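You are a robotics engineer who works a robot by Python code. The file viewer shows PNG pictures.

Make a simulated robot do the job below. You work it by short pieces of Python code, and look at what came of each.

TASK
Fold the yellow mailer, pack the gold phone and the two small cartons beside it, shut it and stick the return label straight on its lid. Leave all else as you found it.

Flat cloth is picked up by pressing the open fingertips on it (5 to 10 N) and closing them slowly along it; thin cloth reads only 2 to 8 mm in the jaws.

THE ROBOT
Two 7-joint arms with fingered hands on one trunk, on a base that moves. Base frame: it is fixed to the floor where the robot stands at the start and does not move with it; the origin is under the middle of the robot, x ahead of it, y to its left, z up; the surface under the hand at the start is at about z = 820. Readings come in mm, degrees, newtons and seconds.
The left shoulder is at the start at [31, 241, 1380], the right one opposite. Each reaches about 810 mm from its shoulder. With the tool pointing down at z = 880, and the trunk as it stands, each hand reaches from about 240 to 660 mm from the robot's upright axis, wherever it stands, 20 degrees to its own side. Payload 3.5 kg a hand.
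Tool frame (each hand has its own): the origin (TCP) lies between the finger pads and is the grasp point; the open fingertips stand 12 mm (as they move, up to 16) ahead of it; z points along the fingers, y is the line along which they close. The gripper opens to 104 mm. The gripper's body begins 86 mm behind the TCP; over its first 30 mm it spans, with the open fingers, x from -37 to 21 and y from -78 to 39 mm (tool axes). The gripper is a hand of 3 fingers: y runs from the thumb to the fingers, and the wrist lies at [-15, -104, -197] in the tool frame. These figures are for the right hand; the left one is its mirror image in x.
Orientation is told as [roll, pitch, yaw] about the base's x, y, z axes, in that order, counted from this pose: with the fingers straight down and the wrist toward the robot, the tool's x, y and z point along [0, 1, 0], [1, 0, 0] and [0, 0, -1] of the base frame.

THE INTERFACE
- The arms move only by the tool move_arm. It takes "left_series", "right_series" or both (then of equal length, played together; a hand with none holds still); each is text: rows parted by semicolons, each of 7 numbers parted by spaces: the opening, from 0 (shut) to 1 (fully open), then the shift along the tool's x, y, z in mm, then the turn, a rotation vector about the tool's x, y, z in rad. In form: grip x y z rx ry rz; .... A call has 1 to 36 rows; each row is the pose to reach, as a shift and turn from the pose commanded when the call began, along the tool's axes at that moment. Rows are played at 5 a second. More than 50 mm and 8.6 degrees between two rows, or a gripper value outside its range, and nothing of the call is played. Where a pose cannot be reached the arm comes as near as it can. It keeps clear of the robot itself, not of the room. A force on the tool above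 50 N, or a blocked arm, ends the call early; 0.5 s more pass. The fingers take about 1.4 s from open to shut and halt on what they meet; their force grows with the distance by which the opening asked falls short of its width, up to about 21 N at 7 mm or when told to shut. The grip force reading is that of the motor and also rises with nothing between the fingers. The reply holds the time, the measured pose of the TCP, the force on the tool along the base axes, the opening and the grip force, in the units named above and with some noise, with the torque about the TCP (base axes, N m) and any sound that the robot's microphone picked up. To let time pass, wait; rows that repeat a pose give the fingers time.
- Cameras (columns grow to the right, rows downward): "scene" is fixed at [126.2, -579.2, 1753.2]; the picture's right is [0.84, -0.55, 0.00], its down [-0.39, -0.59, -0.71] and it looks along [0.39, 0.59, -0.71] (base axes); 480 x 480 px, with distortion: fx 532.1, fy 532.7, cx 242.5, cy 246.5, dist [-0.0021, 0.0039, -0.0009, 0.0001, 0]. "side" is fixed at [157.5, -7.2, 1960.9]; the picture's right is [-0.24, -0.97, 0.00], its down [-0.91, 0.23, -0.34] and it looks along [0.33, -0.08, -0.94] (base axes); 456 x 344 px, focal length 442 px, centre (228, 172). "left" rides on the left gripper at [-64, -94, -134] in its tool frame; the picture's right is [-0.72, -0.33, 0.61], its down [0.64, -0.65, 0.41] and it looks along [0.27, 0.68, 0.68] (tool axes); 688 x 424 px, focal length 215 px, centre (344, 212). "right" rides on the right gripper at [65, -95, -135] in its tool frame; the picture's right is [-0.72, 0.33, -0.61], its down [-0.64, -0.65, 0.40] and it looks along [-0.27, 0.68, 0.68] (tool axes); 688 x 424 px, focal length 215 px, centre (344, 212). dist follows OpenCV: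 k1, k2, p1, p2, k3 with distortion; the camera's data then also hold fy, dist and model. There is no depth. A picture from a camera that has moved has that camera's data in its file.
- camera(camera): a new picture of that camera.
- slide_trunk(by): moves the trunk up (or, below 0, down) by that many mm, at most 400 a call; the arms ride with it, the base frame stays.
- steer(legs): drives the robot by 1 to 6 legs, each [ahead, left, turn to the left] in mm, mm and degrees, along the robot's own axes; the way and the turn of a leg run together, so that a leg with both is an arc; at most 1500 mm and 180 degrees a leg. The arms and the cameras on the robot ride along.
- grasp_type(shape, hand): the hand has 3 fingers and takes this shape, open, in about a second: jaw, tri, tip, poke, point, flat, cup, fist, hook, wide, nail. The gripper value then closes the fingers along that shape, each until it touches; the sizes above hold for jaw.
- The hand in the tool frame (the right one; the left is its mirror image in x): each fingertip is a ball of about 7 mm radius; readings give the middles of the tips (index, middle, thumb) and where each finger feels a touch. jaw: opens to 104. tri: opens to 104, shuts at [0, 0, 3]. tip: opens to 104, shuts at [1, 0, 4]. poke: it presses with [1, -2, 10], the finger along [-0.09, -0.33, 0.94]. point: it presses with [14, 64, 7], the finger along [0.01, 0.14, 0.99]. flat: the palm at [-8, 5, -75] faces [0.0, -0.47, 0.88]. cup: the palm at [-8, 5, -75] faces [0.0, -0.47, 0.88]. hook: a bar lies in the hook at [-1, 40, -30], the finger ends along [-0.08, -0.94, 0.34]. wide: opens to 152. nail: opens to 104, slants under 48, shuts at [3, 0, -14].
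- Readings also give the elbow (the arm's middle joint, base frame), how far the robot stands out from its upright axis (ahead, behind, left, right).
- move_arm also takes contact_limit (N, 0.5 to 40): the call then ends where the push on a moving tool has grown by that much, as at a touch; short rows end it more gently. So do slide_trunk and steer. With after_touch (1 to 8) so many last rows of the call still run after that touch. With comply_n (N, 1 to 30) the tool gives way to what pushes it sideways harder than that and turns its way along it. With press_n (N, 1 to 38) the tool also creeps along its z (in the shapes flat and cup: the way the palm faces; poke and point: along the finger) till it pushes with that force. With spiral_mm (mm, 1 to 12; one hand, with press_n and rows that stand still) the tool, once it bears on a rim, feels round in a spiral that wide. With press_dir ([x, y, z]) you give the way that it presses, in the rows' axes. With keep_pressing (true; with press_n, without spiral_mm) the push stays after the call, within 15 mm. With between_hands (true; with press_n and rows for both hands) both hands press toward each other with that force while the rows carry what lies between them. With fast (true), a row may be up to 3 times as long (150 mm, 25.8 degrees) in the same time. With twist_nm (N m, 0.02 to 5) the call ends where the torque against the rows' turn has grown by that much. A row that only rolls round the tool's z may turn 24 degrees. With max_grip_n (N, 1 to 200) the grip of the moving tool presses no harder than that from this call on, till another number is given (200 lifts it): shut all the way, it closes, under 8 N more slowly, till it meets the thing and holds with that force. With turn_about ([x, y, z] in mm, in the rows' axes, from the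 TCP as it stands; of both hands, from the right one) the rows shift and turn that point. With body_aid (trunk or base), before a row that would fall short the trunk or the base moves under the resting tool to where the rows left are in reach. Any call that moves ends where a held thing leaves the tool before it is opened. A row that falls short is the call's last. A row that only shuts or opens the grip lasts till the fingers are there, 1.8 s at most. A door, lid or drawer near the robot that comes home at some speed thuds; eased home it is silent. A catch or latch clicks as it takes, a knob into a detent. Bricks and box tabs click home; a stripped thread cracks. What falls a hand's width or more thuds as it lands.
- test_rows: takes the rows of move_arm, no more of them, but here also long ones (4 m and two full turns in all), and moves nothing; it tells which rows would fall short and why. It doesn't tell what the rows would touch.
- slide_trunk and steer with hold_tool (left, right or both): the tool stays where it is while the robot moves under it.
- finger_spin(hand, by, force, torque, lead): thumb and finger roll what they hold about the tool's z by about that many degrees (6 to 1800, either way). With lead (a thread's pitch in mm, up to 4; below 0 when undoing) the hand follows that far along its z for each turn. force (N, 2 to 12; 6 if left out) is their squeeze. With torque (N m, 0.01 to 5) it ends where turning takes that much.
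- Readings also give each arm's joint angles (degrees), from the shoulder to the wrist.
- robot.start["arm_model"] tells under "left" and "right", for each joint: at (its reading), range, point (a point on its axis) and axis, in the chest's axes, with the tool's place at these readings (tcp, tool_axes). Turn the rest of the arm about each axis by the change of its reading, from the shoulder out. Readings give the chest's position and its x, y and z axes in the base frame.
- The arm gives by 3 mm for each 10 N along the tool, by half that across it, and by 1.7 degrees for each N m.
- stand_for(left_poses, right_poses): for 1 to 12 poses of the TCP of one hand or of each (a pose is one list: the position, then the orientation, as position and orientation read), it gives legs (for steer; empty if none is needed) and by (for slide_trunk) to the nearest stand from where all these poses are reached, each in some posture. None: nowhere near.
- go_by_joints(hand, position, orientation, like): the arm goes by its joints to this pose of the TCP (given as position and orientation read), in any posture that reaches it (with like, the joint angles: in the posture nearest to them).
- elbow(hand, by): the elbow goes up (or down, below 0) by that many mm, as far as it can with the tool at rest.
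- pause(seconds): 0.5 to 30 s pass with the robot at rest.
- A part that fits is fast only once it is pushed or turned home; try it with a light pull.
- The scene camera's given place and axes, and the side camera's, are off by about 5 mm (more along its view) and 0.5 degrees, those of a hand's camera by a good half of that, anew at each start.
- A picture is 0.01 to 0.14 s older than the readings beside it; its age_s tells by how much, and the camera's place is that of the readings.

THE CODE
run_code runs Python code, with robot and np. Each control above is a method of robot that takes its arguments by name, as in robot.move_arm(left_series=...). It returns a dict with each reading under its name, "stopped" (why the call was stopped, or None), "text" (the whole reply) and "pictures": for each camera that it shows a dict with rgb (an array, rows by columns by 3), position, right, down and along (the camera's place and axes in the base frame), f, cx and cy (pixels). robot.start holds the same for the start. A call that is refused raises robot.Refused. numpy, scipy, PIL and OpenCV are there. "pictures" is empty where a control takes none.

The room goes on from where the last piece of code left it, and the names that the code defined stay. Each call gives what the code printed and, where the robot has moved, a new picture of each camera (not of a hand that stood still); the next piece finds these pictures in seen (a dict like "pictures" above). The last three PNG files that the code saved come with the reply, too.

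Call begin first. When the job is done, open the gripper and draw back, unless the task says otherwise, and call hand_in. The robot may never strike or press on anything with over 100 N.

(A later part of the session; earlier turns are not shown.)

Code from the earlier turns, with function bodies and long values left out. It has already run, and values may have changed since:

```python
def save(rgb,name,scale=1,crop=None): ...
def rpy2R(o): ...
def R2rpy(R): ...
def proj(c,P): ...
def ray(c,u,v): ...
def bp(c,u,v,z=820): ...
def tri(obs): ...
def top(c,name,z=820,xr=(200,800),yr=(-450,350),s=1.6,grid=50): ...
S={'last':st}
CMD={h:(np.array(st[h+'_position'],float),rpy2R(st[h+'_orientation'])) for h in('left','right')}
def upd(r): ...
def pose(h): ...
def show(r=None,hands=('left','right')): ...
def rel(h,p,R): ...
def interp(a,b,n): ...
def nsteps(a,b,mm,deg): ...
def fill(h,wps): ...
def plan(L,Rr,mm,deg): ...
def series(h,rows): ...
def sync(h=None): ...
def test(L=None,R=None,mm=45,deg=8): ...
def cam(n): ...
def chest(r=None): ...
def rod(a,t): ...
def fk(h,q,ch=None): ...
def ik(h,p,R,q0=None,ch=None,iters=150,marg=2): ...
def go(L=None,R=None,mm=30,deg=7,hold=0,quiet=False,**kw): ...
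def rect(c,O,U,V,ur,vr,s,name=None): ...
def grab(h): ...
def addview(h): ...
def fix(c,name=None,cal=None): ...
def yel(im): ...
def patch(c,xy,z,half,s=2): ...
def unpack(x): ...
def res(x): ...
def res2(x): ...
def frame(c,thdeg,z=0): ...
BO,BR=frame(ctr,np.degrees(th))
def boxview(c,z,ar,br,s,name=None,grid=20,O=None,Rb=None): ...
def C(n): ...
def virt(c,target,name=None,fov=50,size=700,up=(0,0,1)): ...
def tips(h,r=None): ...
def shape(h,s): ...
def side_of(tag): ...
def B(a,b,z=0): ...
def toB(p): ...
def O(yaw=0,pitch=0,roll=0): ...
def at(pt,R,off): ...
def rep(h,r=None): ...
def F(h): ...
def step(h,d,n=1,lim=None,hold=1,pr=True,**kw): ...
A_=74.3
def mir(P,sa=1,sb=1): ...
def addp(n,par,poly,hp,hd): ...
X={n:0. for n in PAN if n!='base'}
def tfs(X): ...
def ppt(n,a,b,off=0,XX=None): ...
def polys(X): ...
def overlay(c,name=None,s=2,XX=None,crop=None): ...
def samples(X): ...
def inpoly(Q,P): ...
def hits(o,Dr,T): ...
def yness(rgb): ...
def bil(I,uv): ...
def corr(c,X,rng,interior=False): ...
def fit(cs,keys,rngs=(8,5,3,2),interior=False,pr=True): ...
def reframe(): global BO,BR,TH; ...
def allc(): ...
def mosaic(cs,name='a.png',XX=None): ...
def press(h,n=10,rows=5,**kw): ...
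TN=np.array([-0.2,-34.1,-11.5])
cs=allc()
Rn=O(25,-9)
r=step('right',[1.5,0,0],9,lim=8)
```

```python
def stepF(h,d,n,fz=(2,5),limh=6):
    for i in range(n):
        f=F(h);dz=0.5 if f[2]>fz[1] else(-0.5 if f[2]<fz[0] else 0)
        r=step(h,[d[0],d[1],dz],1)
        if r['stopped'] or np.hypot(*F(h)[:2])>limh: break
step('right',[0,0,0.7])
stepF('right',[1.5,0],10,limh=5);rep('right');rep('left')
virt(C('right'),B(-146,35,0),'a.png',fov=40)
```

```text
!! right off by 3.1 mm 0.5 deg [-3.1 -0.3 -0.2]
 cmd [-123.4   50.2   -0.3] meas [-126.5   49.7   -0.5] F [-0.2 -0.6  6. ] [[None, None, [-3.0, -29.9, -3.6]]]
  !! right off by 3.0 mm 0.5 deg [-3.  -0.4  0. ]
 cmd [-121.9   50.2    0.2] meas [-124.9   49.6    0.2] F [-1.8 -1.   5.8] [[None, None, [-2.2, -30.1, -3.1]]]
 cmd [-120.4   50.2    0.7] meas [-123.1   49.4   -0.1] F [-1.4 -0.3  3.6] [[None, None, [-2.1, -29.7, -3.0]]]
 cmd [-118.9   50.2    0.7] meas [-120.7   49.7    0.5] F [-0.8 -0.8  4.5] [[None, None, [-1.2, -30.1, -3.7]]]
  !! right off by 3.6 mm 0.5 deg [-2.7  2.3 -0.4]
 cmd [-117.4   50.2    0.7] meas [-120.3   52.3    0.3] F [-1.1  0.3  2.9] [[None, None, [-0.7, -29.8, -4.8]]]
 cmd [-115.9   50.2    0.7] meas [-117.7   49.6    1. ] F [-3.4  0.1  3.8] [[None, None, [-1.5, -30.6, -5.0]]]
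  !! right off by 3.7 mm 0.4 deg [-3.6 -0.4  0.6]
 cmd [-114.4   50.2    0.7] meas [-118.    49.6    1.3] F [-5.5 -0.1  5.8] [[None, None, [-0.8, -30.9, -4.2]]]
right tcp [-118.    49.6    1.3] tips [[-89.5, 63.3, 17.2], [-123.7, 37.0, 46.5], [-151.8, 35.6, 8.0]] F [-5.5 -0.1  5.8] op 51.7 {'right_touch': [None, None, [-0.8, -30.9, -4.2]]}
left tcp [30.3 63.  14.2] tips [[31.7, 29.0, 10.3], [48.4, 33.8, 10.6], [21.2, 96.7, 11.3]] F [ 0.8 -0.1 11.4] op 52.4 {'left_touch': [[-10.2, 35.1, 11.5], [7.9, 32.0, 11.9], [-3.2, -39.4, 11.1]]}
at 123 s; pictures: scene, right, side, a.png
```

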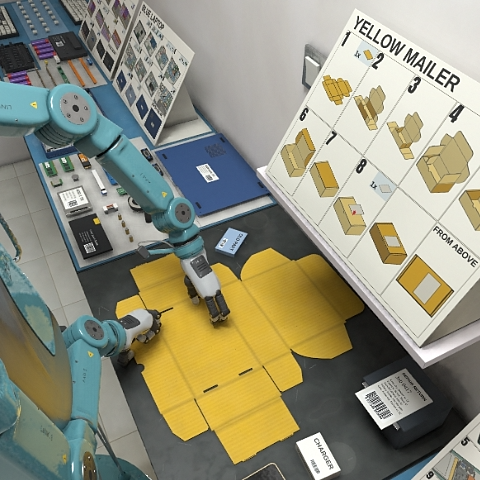

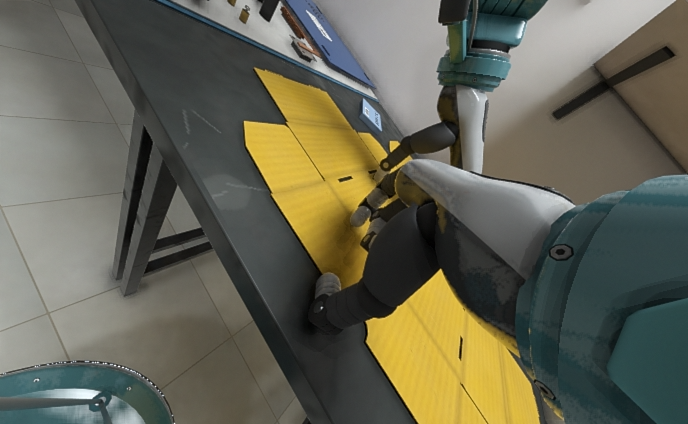

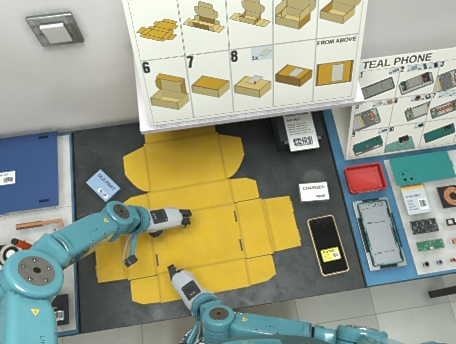

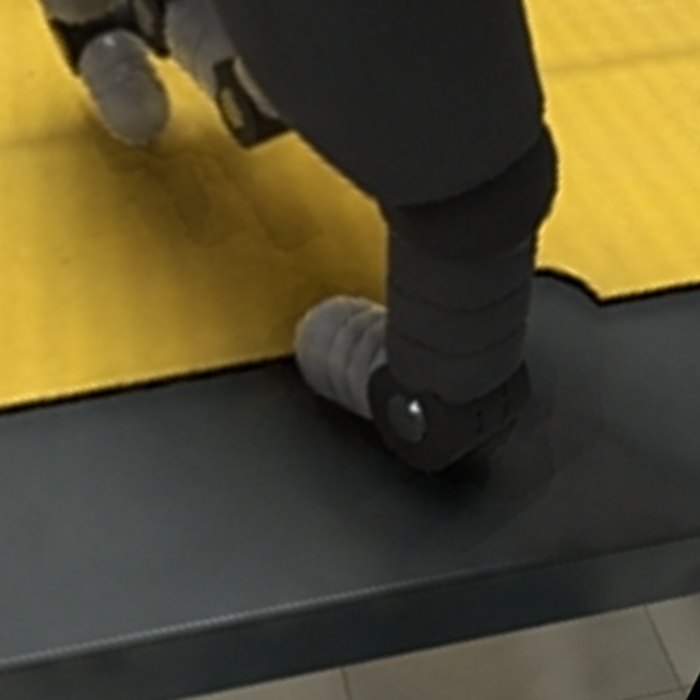

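```python
for i in range(8):
    f=F('right');da=0.6 if f[0]>-4 else (0 if f[0]>-6 else -0.4)
    r=step('right',[da+0.1*i,0,2],1)
    if i>1 and not r.get('right_touch'): break
rep('right');rep('left')
cs=allc();fit(cs,['x','y','th','front'])
virt(cs[3],B(-146,35,0),'a.png',fov=60)
```

```text
!! right off by 4.4 mm 0.4 deg [-4.1 -0.2 -1.7]
 cmd [-114.4   50.2    2.7] meas [-118.5   49.7    1. ] F [-5.6 -0.4  2.2] [[None, None, [0.1, -31.1, -4.2]]]
  !! right off by 3.4 mm 0.4 deg [-2.8 -1.  -1.8]
 cmd [-114.3   50.2    4.7] meas [-117.    49.     2.9] F [-4.7 -0.9 -0.6] [[None, None, [0.5, -31.1, -4.6]]]
  !! right off by 4.3 mm 0.4 deg [-3.7 -1.6 -1.5]
 cmd [-114.1   50.2    6.7] meas [-117.7   48.4    5.2] F [-4.5 -1.2 -0.7] [[None, None, [0.8, -30.4, -6.4]]]
  !! right off by 5.0 mm 0.4 deg [-4.8 -0.7 -1.4]
 cmd [-113.8   50.2    8.7] meas [-118.5   49.1    7.3] F [-5.3 -0.7 -1.9] [[None, None, [1.3, -29.5, -5.8]]]
  !! right off by 5.0 mm 0.5 deg [-4.  -1.  -2.8]
 cmd [-113.4   50.2   10.7] meas [-117.3   48.9    7.9] F [-4.6 -1.5 -1.1] [[None, None, [1.1, -31.4, -5.2]]]
  !! right off by 4.9 mm 0.4 deg [-4.4 -0.3 -2.2]
 cmd [-112.9   50.2   12.7] meas [-117.3   49.6   10.5] F [-4.8 -1.  -2.2] [[None, None, [1.3, -29.6, -5.4]]]
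  !! right off by 4.6 mm 0.4 deg [-3.3  0.8 -3.1]
 cmd [-112.3   50.2   14.7] meas [-115.7   50.7   11.6] F [-3.6 -1.1 -2.2] [[None, None, [0.4, -29.3, -5.2]]]
  !! right off by 5.1 mm 0.4 deg [-4.3 -0.4 -2.7]
 cmd [-111.    50.2   16.7] meas [-115.3   49.4   14. ] F [-4.5 -0.6 -1.5] [[None, None, [0.6, -29.6, -4.6]]]
right tcp [-115.3   49.4   14. ] tips [[-86.8, 63.2, 30.0], [-121.1, 37.0, 59.2], [-148.0, 36.6, 20.7]] F [-4.5 -0.6 -1.5] op 52.5 {'right_touch': [None, None, [0.6, -29.6, -4.6]]}
left tcp [31.8 64.2 14.1] tips [[33.5, 30.9, 9.8], [50.6, 33.2, 10.3], [23.6, 97.5, 11.7]] F [ 2.5 -0.  12.4] op 52.0 {'left_touch': [[-10.3, 34.7, 12.5], None, [-4.2, -38.0, 11.7]]}
fit {'x': 409.1, 'y': 6.4, 'th': -3.8, 'front': 9.8} [193, 277, 142, 144] med 0.34
at 130 s; pictures: scene, right, side, a.png
```

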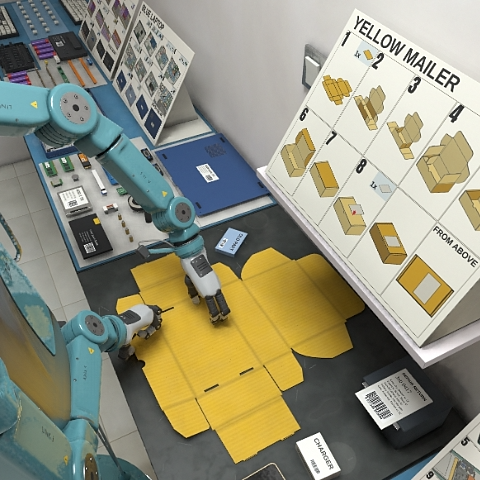

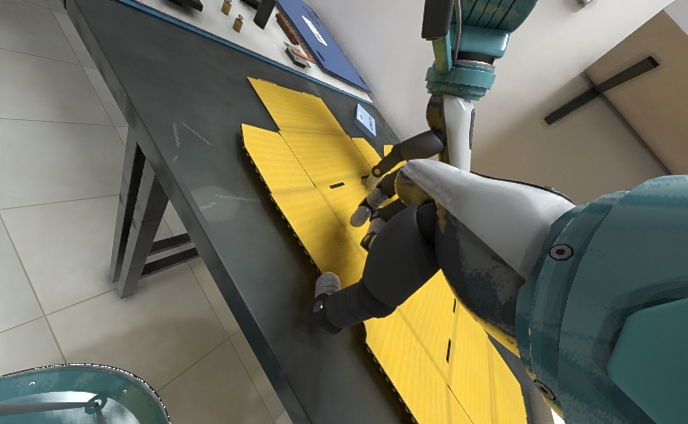

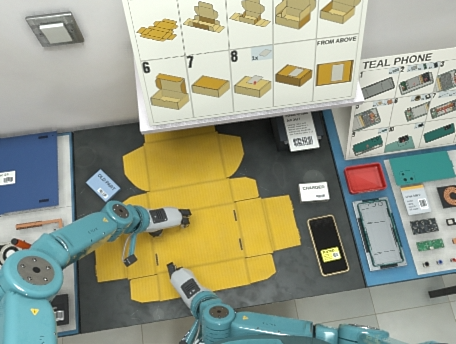

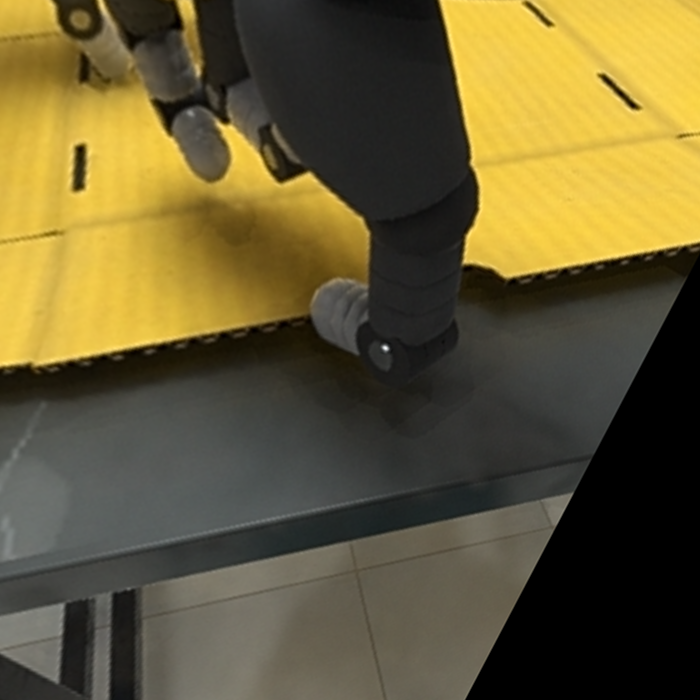

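```python
def arcF(h,hinge,out,off,phi1,dphi=3,fr=(2.5,5),pr=True):
    # hinge point (world), out = outward horizontal unit vector, off = tool point
    up=np.array([0,0,1.]);p,R=CMD[h];q=p+R@off;v=q-hinge;lat=v-out*(v@out)-up*v[2]
    rad=np.hypot(v@out,v[2]);phi=np.degrees(np.arctan2(v[2],v@out))
    while phi<phi1:
        er=out*np.cos(np.radians(phi))+up*np.sin(np.radians(phi));et=-out*np.sin(np.radians(phi))+up*np.cos(np.radians(phi))
        f=np.array(S['last'][h+'_contact_force'])
        if pr: print('  phi %.0f rad %.1f Fr %.1f Ft %.1f'%(phi,rad,f@er,f@et),S['last'].get(h+'_touch'))
        if f@er<fr[0]: rad-=0.7
        elif f@er>fr[1]: rad+=0.7
        phi+=dphi;er=out*np.cos(np.radians(phi))+up*np.sin(np.radians(phi))
        import io,contextlib
        with contextlib.redirect_stdout(io.StringIO()):
            r=go(**{('L' if h=='left' else 'R'):[(hinge+lat+rad*er-R@off,)]},hold=1,quiet=True)
        if r['stopped'] or r['short']: print(r['text']);break
        if not r.get(h+'_touch') and np.linalg.norm(r[h+'_contact_force'])<1.2: print('lost at',phi);break
reframe()
NE=np.array([0.5,-29.6,-4.8])
arcF('right',B(-A_,0,1),-BR[:,0],NE,55,fr=(2.5,4.5))
cs=allc();X['front']=50;fit(cs,['x','y','th','front']);mosaic(cs)
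```

```text
phi 13 rad 68.1 Fr 4.0 Ft -2.5 [None, None, [0.6, -29.6, -4.6]]
  phi 16 rad 68.1 Fr 3.7 Ft -4.1 [None, None, [0.7, -30.3, -5.4]]
  phi 19 rad 68.1 Fr 3.4 Ft -4.5 [None, None, [0.4, -29.6, -5.0]]
  phi 22 rad 68.1 Fr 3.3 Ft -4.5 [None, None, [-0.1, -29.8, -4.9]]
  phi 25 rad 68.1 Fr 3.2 Ft -3.7 [None, None, [0.0, -29.8, -4.6]]
  phi 28 rad 68.1 Fr 3.7 Ft -4.3 [None, None, [-0.8, -30.2, -4.2]]
  phi 31 rad 68.1 Fr 3.4 Ft -4.5 [None, None, [-1.7, -30.0, -3.2]]
  phi 34 rad 68.1 Fr 2.3 Ft -5.7 [None, None, [-1.0, -30.2, -3.1]]
  phi 37 rad 67.4 Fr 4.1 Ft -4.6 [None, None, [0.5, -30.3, -4.8]]
  phi 40 rad 67.4 Fr 4.5 Ft -4.7 [None, None, [-0.5, -30.4, -5.2]]
  phi 43 rad 67.4 Fr 2.7 Ft -4.8 [None, None, [0.3, -29.5, -3.4]]
  phi 46 rad 67.4 Fr 3.5 Ft -3.3 [None, None, [-1.3, -29.8, -5.0]]
  phi 49 rad 67.4 Fr 3.3 Ft -3.5 [None, None, [-0.7, -30.1, -3.7]]
  phi 52 rad 67.4 Fr 5.4 Ft -3.8 [None, None, [-0.9, -32.0, -4.7]]
fit {'x': 410.4, 'y': 6.1, 'th': -3.4, 'front': 54.6} [189, 271, 109, 134] med 0.29
at 140 s; pictures: scene, right, side, a.png
```

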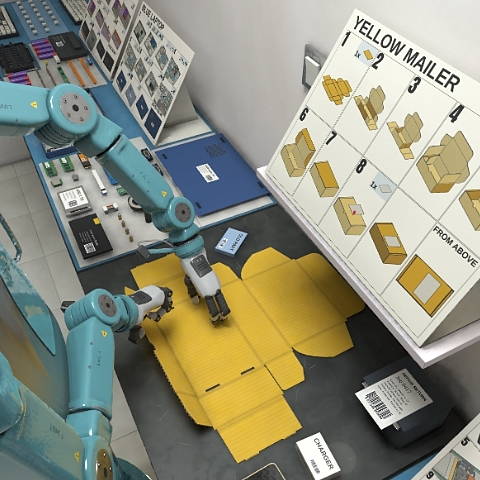

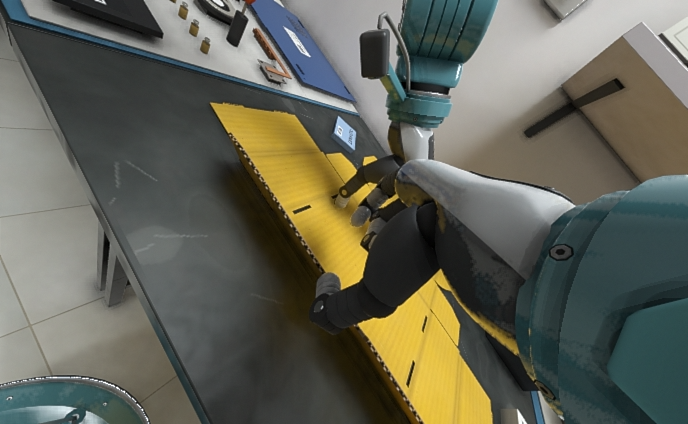

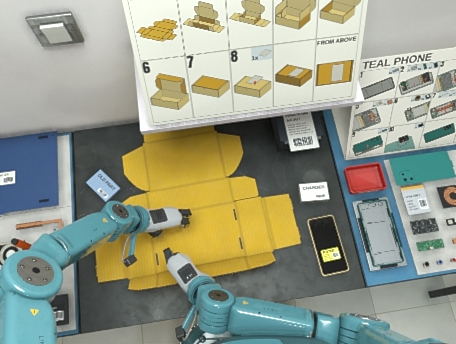

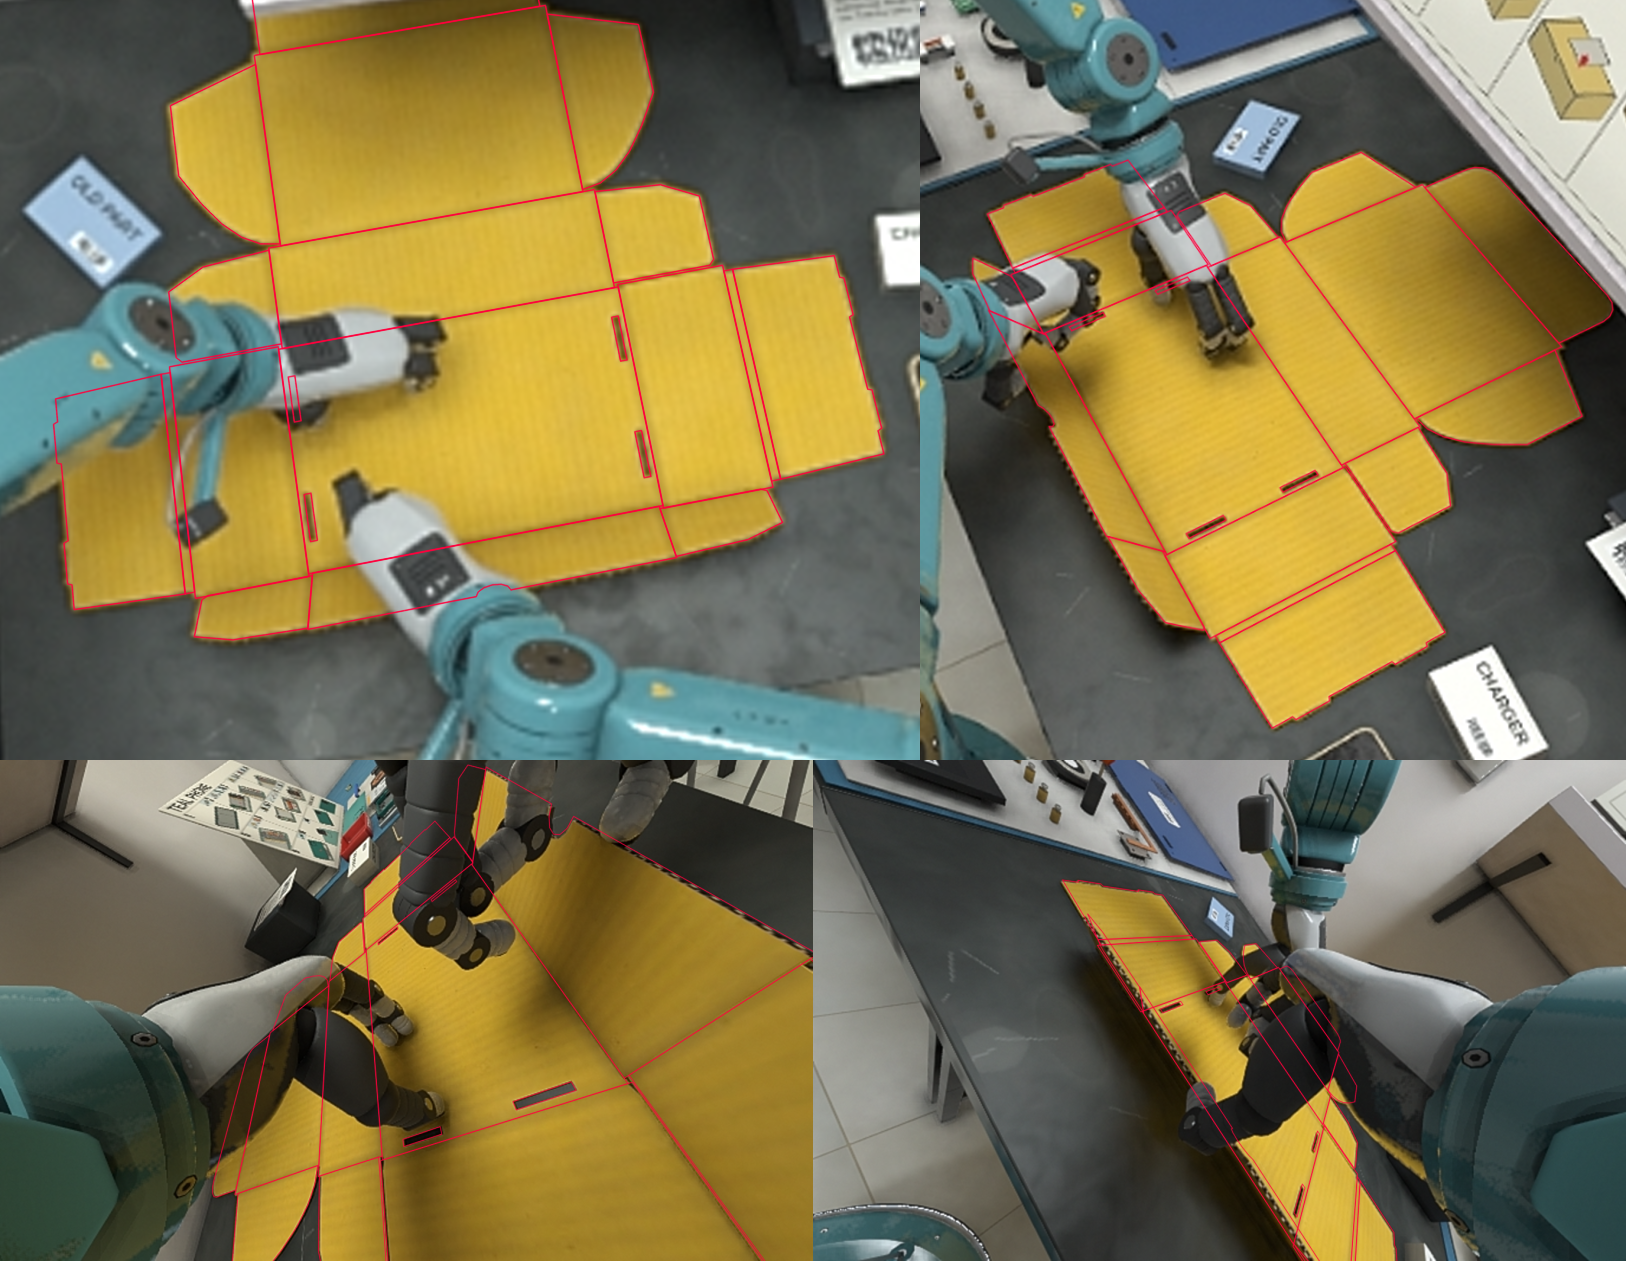

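```python
reframe()
p=CMD['right'][0]
go(R=[(p+BR@[-8,0,-5],),(p+BR@[-18,0,-12],),(p+BR@[-32,0,-14],)],mm=4,quiet=True,hold=2);rep('right')
cs=allc();X['front']=38;fit(cs,['x','y','th','front'],(12,8,5,3,2));mosaic(cs);rep('left')
```

```text
right tcp [-118.5   49.6   42.4] tips [[-90.0, 63.1, 58.4], [-124.5, 37.1, 87.6], [-150.8, 34.9, 49.2]] F [-0.6  0.4 -0.1] op 52.4 {'right_mean force': [-0.22, -0.03, 0.33]}
fit {'x': 410.3, 'y': 5.7, 'th': -3.3, 'front': 27.5} [192, 277, 140, 154] med 0.43
left tcp [28.4 62.9 13.8] tips [[30.1, 29.2, 9.3], [45.9, 33.2, 9.4], [21.4, 96.0, 10.5]] F [ 1.   0.2 12.4] op 52.4 {'left_mean force': [1.22, 0.0, 12.92], 'left_touch': [None, [8.7, 31.8, 12.7], [-4.1, -37.7, 12.1]]}
at 143 s; pictures: scene, right, side, a.png
```

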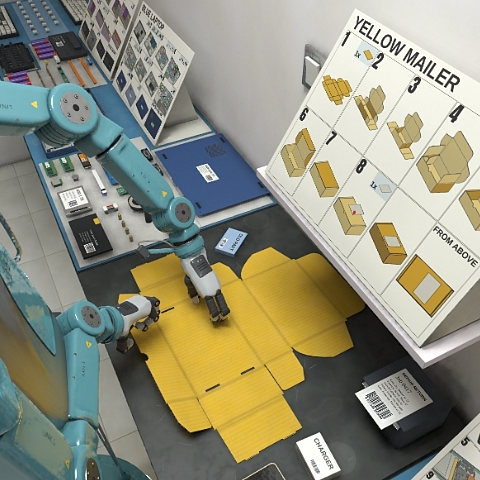

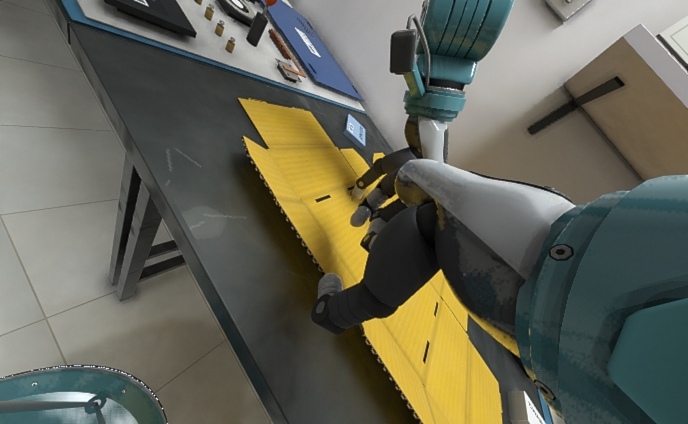

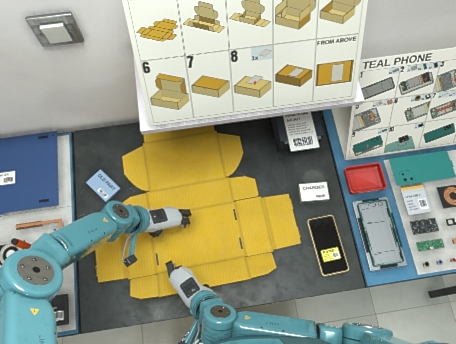

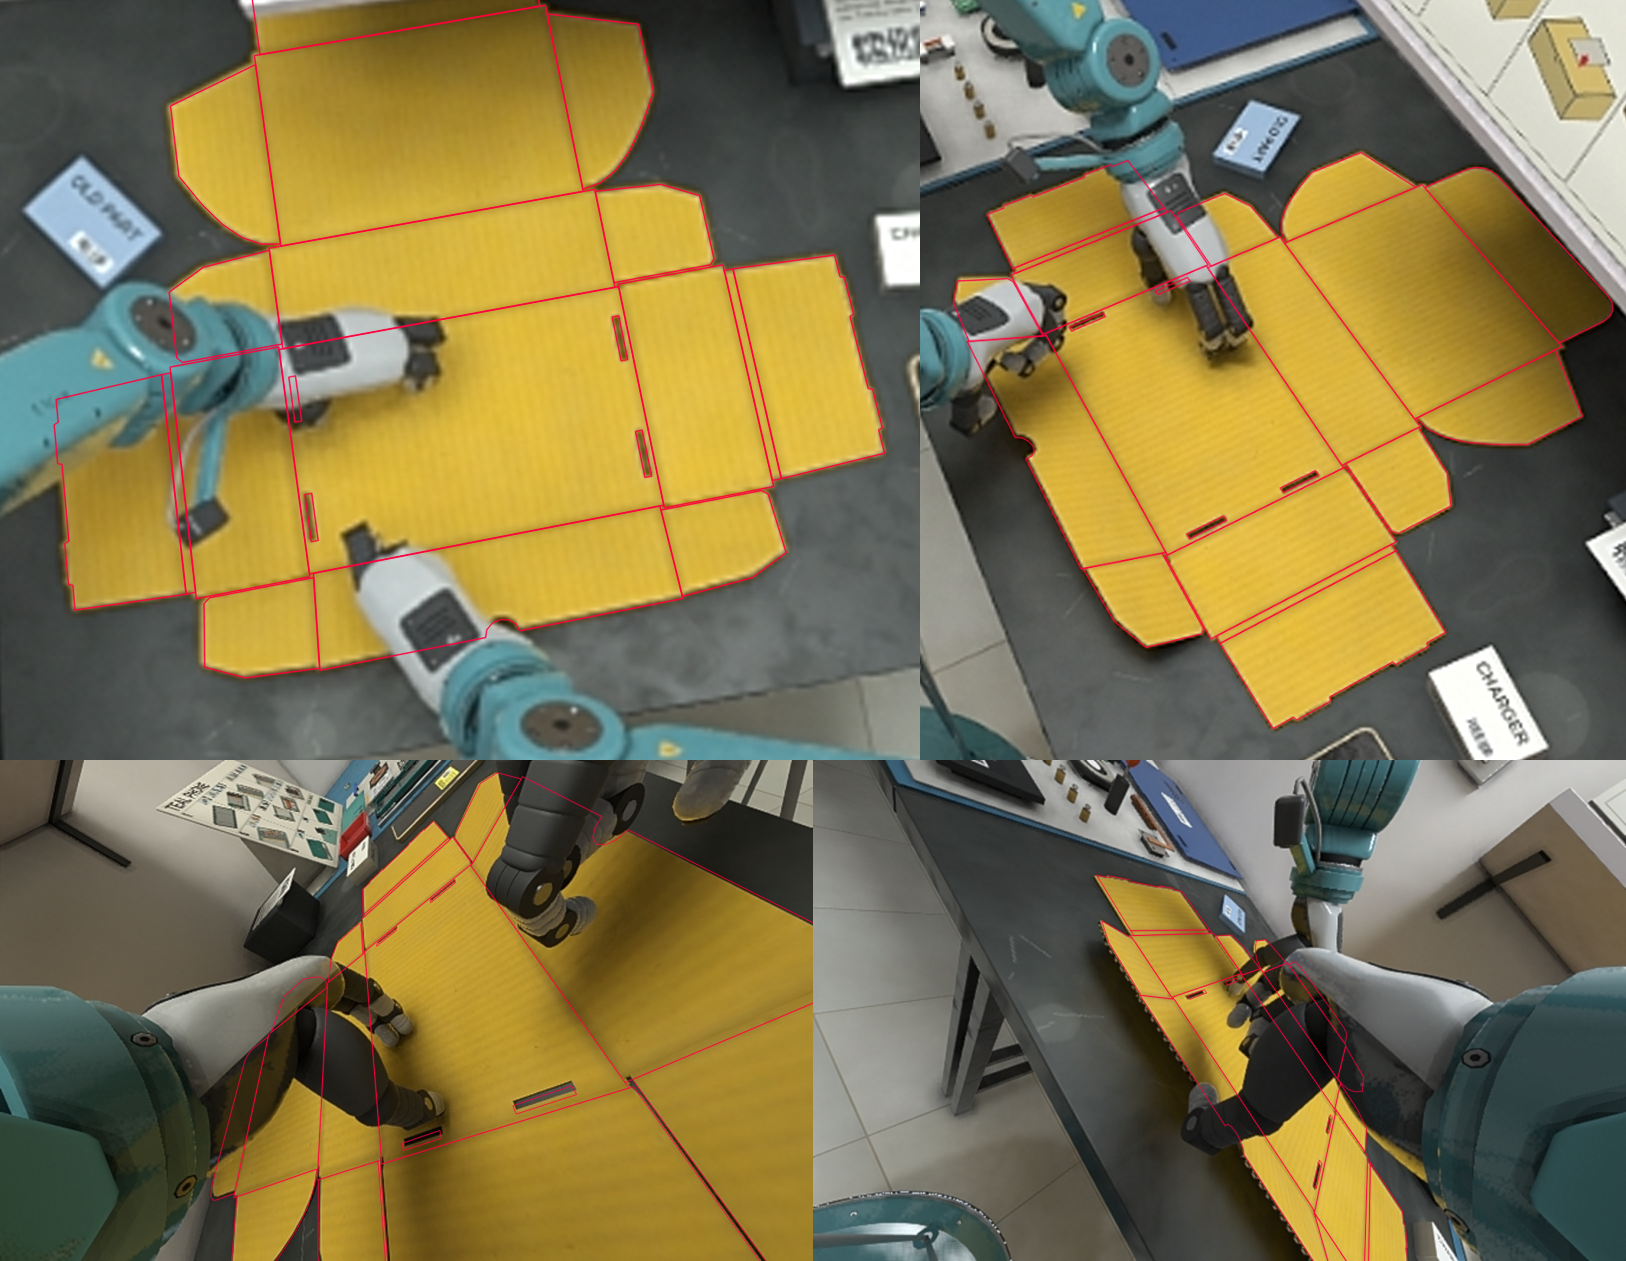

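```python
import io,contextlib
p=CMD['right'][0]
go(R=[(p+[0,0,50],),(B(-90,-170,130),O(35,0))],quiet=True)
sync('left');rep('left')
p=CMD['left'][0]
r=go(L=[(p+BR@[-70,3,0],)],mm=4,press_n=6,quiet=True);rep('left')
X['x']-=70;X['y']+=7
cs=allc();fit(cs,['x','y','th','front'],(15,10,5,3,2));mosaic(cs)
```

```text
left tcp [26.8 62.8 13.7] tips [[28.5, 29.1, 9.3], [44.3, 33.1, 9.3], [19.8, 95.9, 10.4]] F [ 0.9  0.2 12. ] op 52.5 {'left_touch': [[-9.9, 35.8, 12.2], None, [-4.2, -37.9, 11.6]]}
left tcp [-43.8  65.2  14.4] tips [[-42.2, 31.5, 9.9], [-26.4, 35.5, 10.0], [-50.8, 98.3, 11.1]] F [2.3 0.3 4.9] op 52.2 {'left_touch': [[-9.4, 35.8, 12.4], [7.3, 31.6, 11.9], [-3.5, -36.9, 12.8]]}
fit {'x': 368.8, 'y': 8.3, 'th': -3.1, 'front': 24.3} [59, 39, 23, 25] med 0.58
at 149 s; pictures: scene, right, left, side, a.png
```

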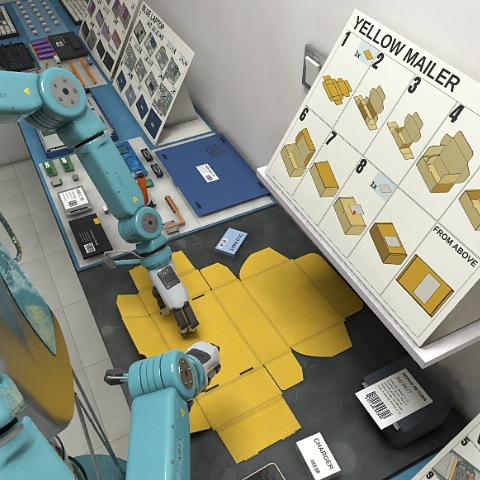

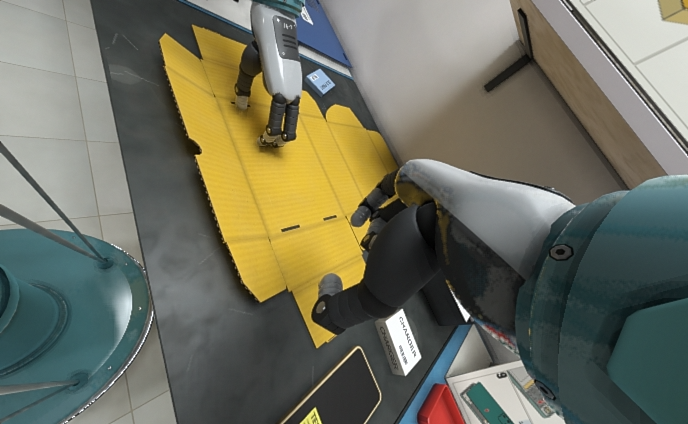

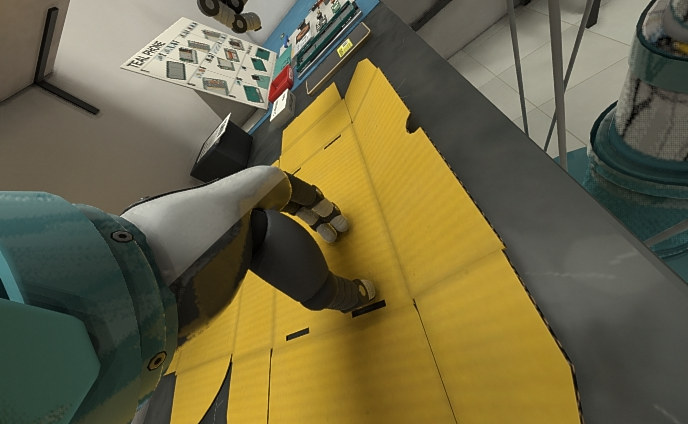

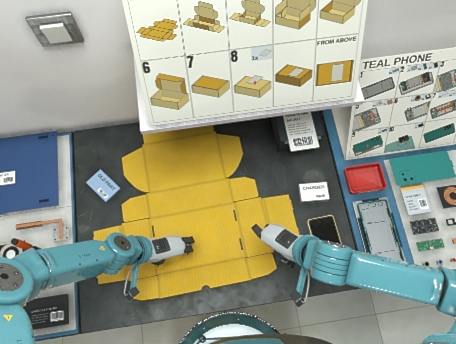

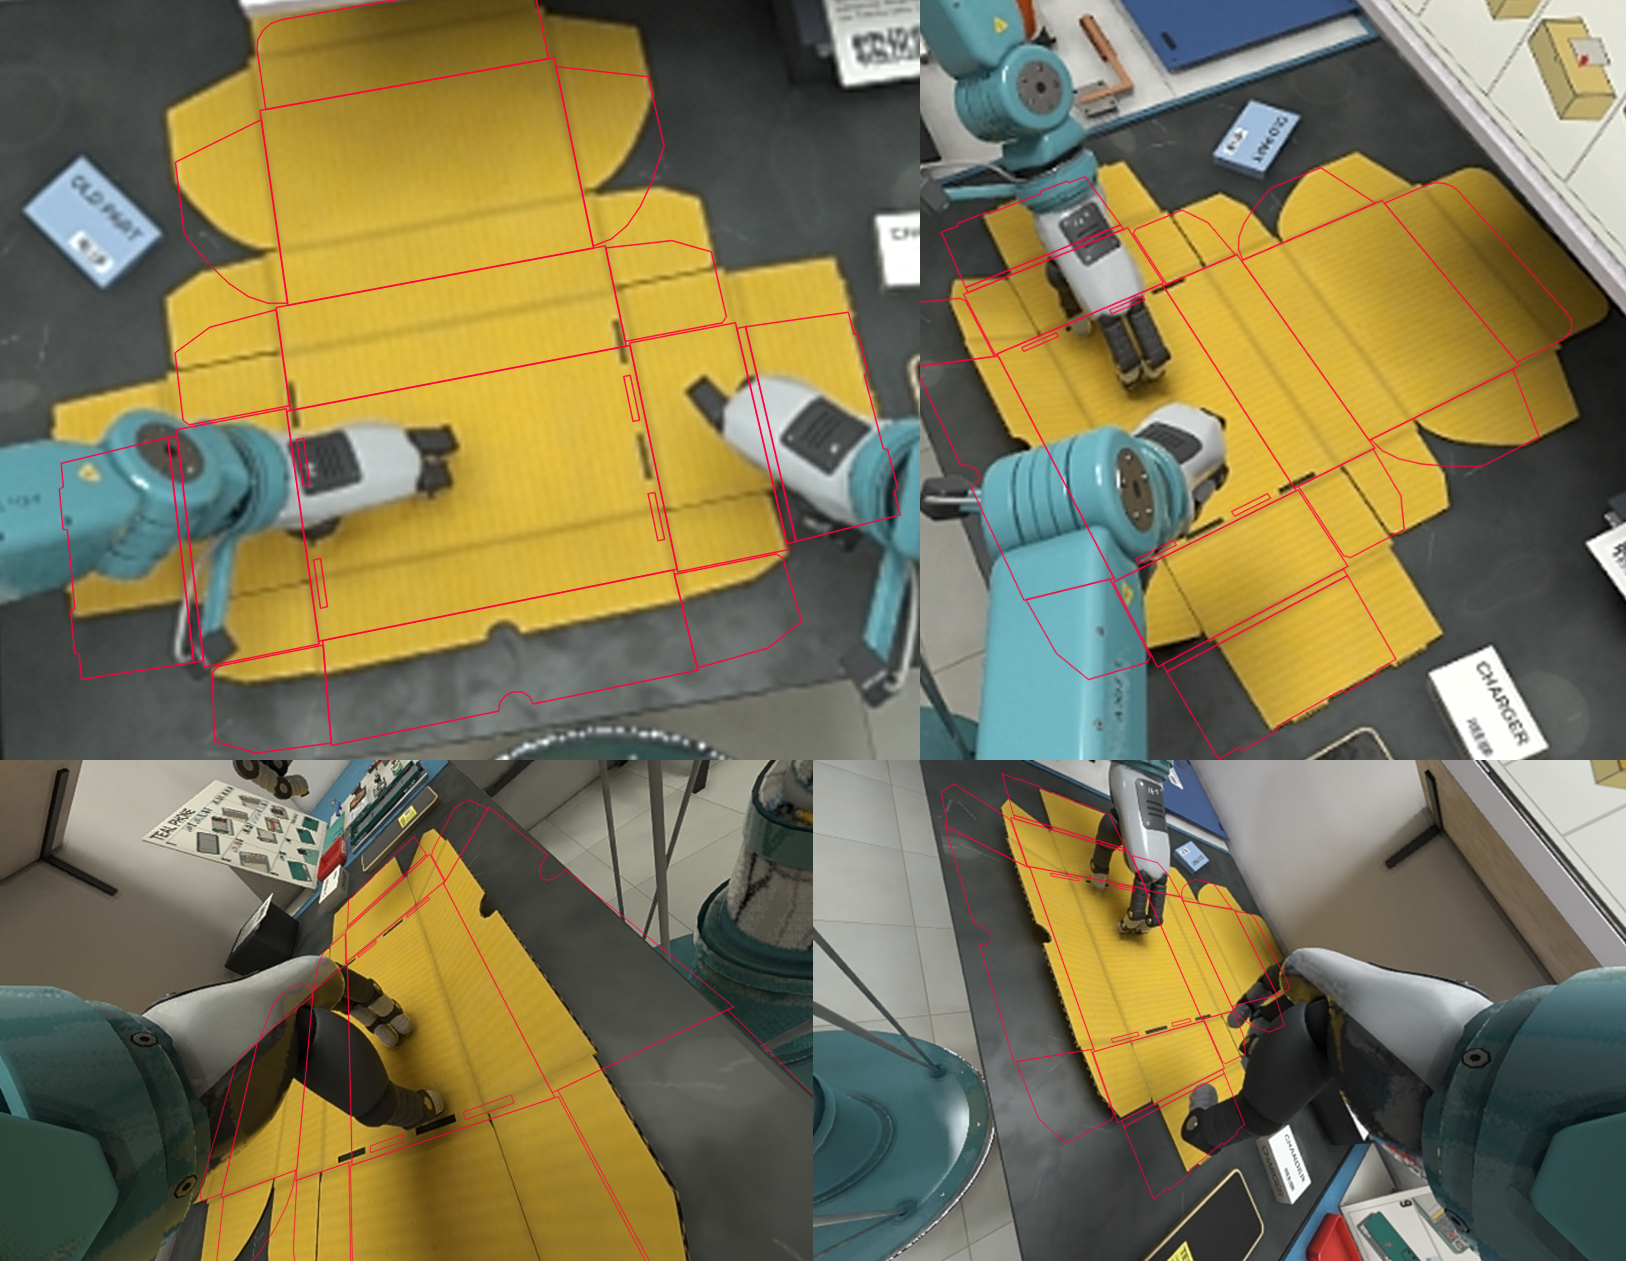

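```python
X.update(x=410.3,y=5.7,th=-3.3,front=27.5);fit(cs,['x','y','th','front']);reframe()
p=CMD['left'][0]
go(L=[(p+[0,0,15],),(B(45,25,30),O(-75,0),1.0),(B(45,25,17),)],quiet=True,hold=2)
r=press('left',6)
p=CMD['left'][0]
r=go(L=[(p+BR@[-20,0,0],)],mm=3,press_n=6,quiet=True);rep('left')
def track(keys=(),rngs=(8,5,3,2),pic=True,interior=False):
    global cs
    cs=allc();fit(cs,['x','y','th']+list(keys),rngs,interior)
    if pic: mosaic(cs)
X['x']-=10;track(['front'],(15,10,5,3,2))
```

```text
fit {'x': 407.5, 'y': 5.7, 'th': -3.0, 'front': 29.9} [199, 272, 136, 194] med 0.29
  !! left off by 3.5 mm 0.2 deg [-3.5 -0.  -0.1]
left tcp [42.8 26.4 12.8] tips [[52.2, -31.1, 10.5], [67.9, -26.9, 9.5], [27.8, 83.4, 10.2]] F [-0.3  1.9  6.2] op 97.9 {'left_mean force': [-0.25, 1.2, 4.14], 'left_touch': [None, [10.0, 61.0, 11.3], None]}
left tcp [25.1 23.7 12.2] tips [[34.8, -33.7, 10.1], [51.2, -32.5, 9.9], [9.7, 80.6, 9.4]] F [2.  0.  5.6] op 98.9 {'left_touch': [None, [8.9, 63.4, 11.0], None]}
fit {'x': 407.0, 'y': 5.5, 'th': -3.1, 'front': 29.5} [198, 257, 137, 195] med 0.33
at 154 s; pictures: scene, left, side, a.png
```

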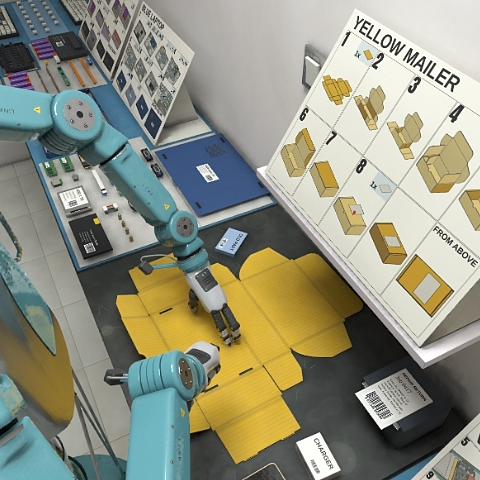

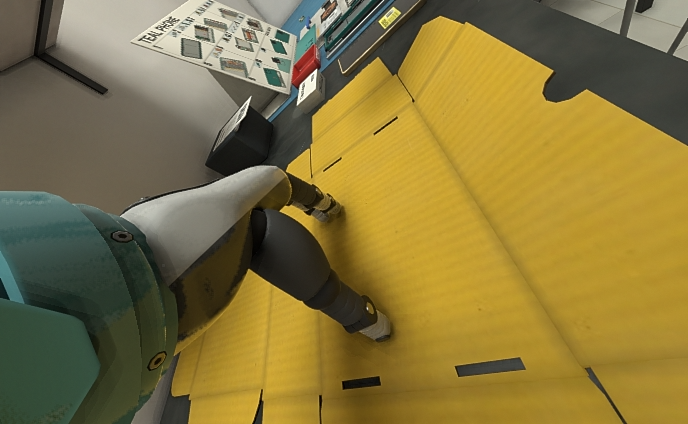

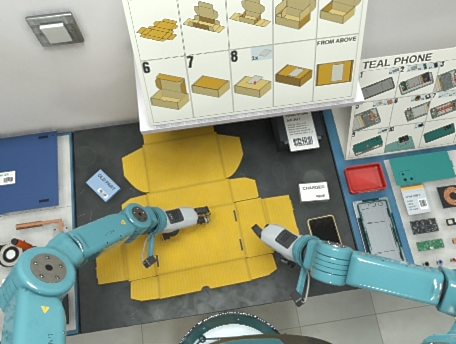

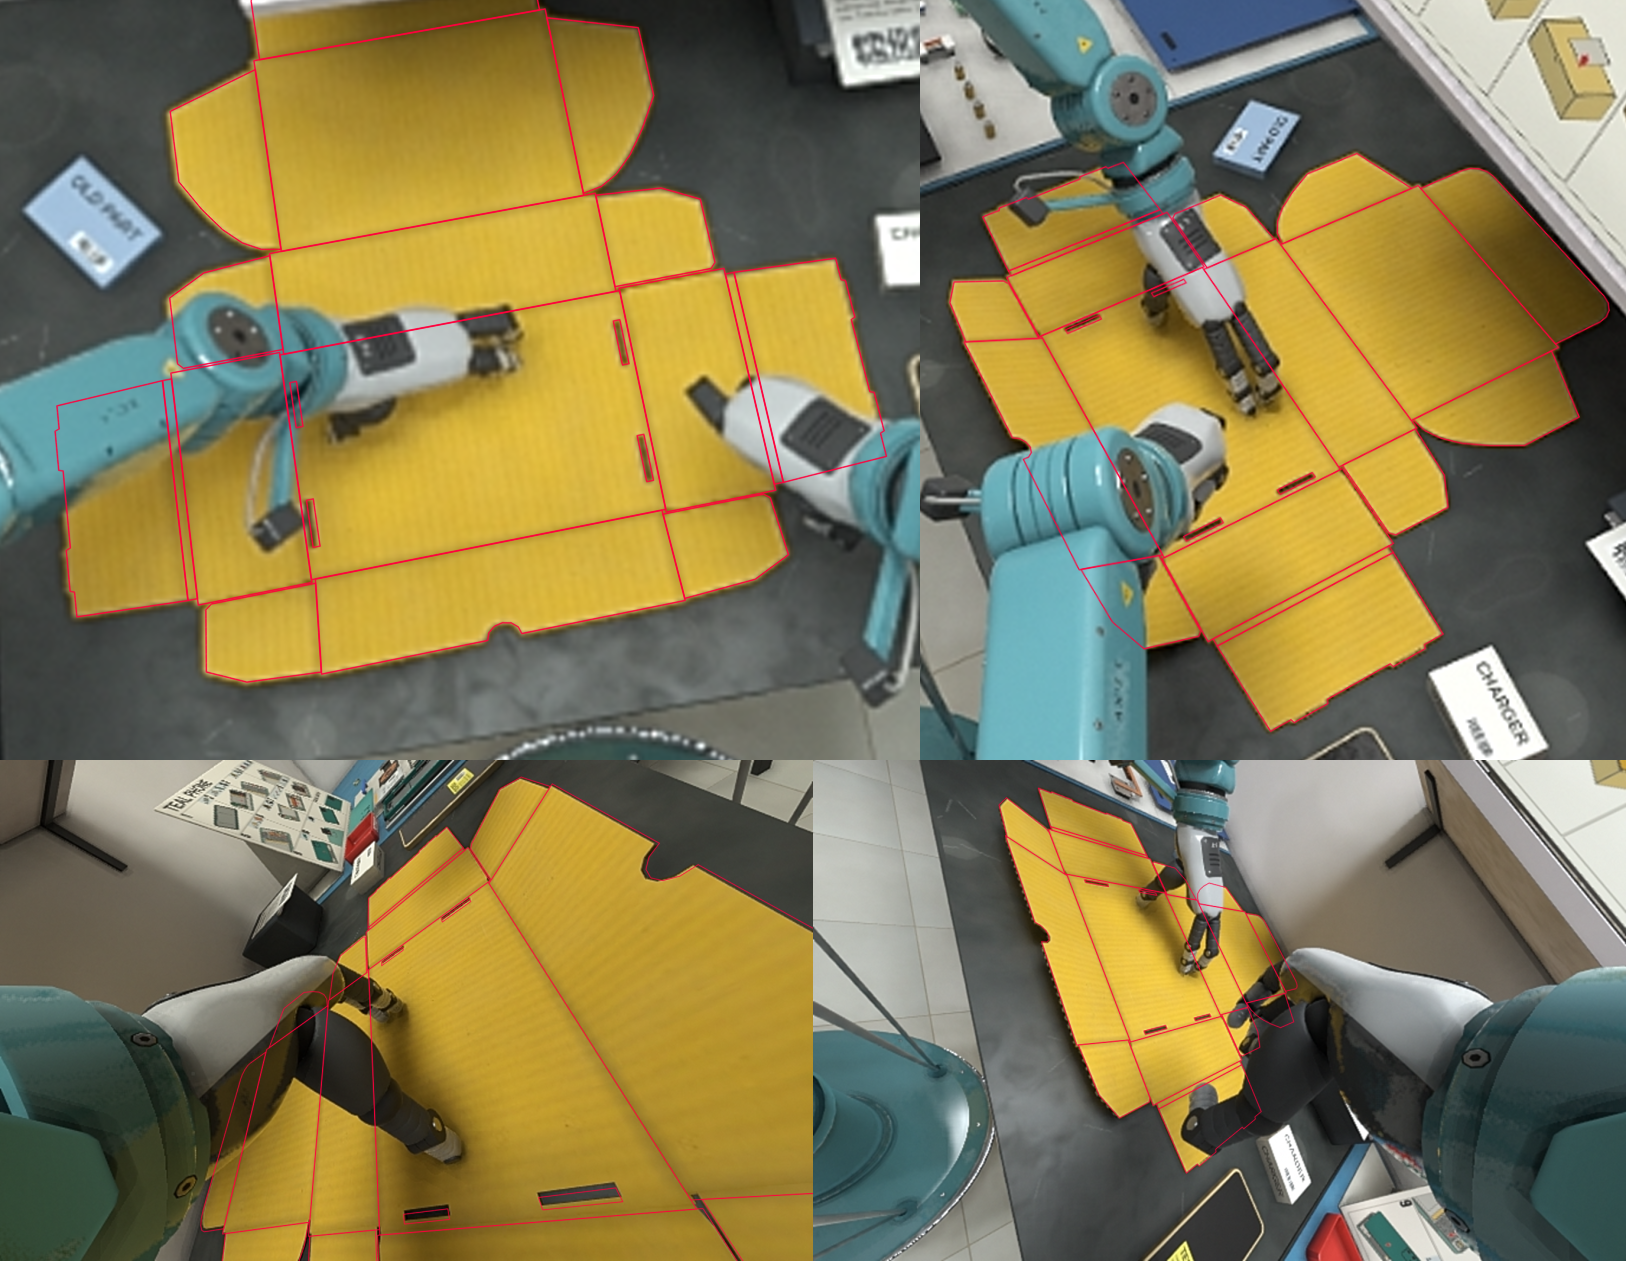

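```python
reframe()
go(L=[(CMD['left'][0]+[0,0,25],),(B(70,230,110),O(-70,0))],quiet=True)
shape('left','flat');shape('right','flat')
print(S['last']['left_fingertips'],S['last']['right_fingertips'])
FT=np.array(S['last']['right_fingertips'][1])
Rf=O(55,0)
w=[(at(B(50,0,60),Rf,FT),Rf),(at(B(50,0,13),Rf,FT),Rf)]
test(R=w)
go(R=w,quiet=True,hold=1);rep('right')
def pressd(h,n=10,rows=5,d=(0,0,-1),**kw):
    return press(h,n,rows,press_dir=list(map(float,CMD[h][1].T@np.array(d,float))),**kw)
r=pressd('right',5)
r=go(R=[(CMD['right'][0]+BR@[-20,0,0],)],mm=3,press_n=5,press_dir=[0,0,1],quiet=True);rep('right')
X['x']-=10;track(['front'],(15,10,5,3,2))
```

```text
[[-11.5, 92.7, -20.9], [10.9, 106.5, -19.0], [-41.9, 56.7, -47.2]] [[9.3, 92.1, -21.4], [-10.8, 99.4, -11.9], [50.8, 51.0, -46.9]]
every row is in reach
right fingertips at the last pose, as now bent (base frame): [[435.0, 10.0, 842.0], [456.0, 2.0, 834.0], [378.0, 3.0, 868.0]]
right tcp [-15.1 -75.6   1.8] tips [[30.8, 9.1, 24.8], [55.0, 5.1, 19.5], [-15.7, -5.4, 48.0]] F [-0.9 -0.4 -0.2] op 96.1 {}
right tcp [-16.6 -75.9  -9.7] tips [[29.3, 8.9, 13.1], [53.5, 4.9, 7.9], [-17.1, -5.6, 36.4]] F [ 0.3 -0.2  0.1] op 96.1 {'right_mean force': [-0.03, 0.26, -0.08]}
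right tcp [-34.7 -75.2 -15.1] tips [[11.5, 9.0, 9.0], [36.0, 7.0, 7.8], [-35.2, -5.5, 31.7]] F [ 1.1 -1.1  4.3] op 96.1 {'right_touch': [None, [-11.4, 107.8, -17.3], None]}
fit {'x': 402.8, 'y': 6.5, 'th': -3.0, 'front': 29.7} [209, 283, 244, 147] med 0.29
at 164 s; pictures: scene, right, left, side, a.png
```

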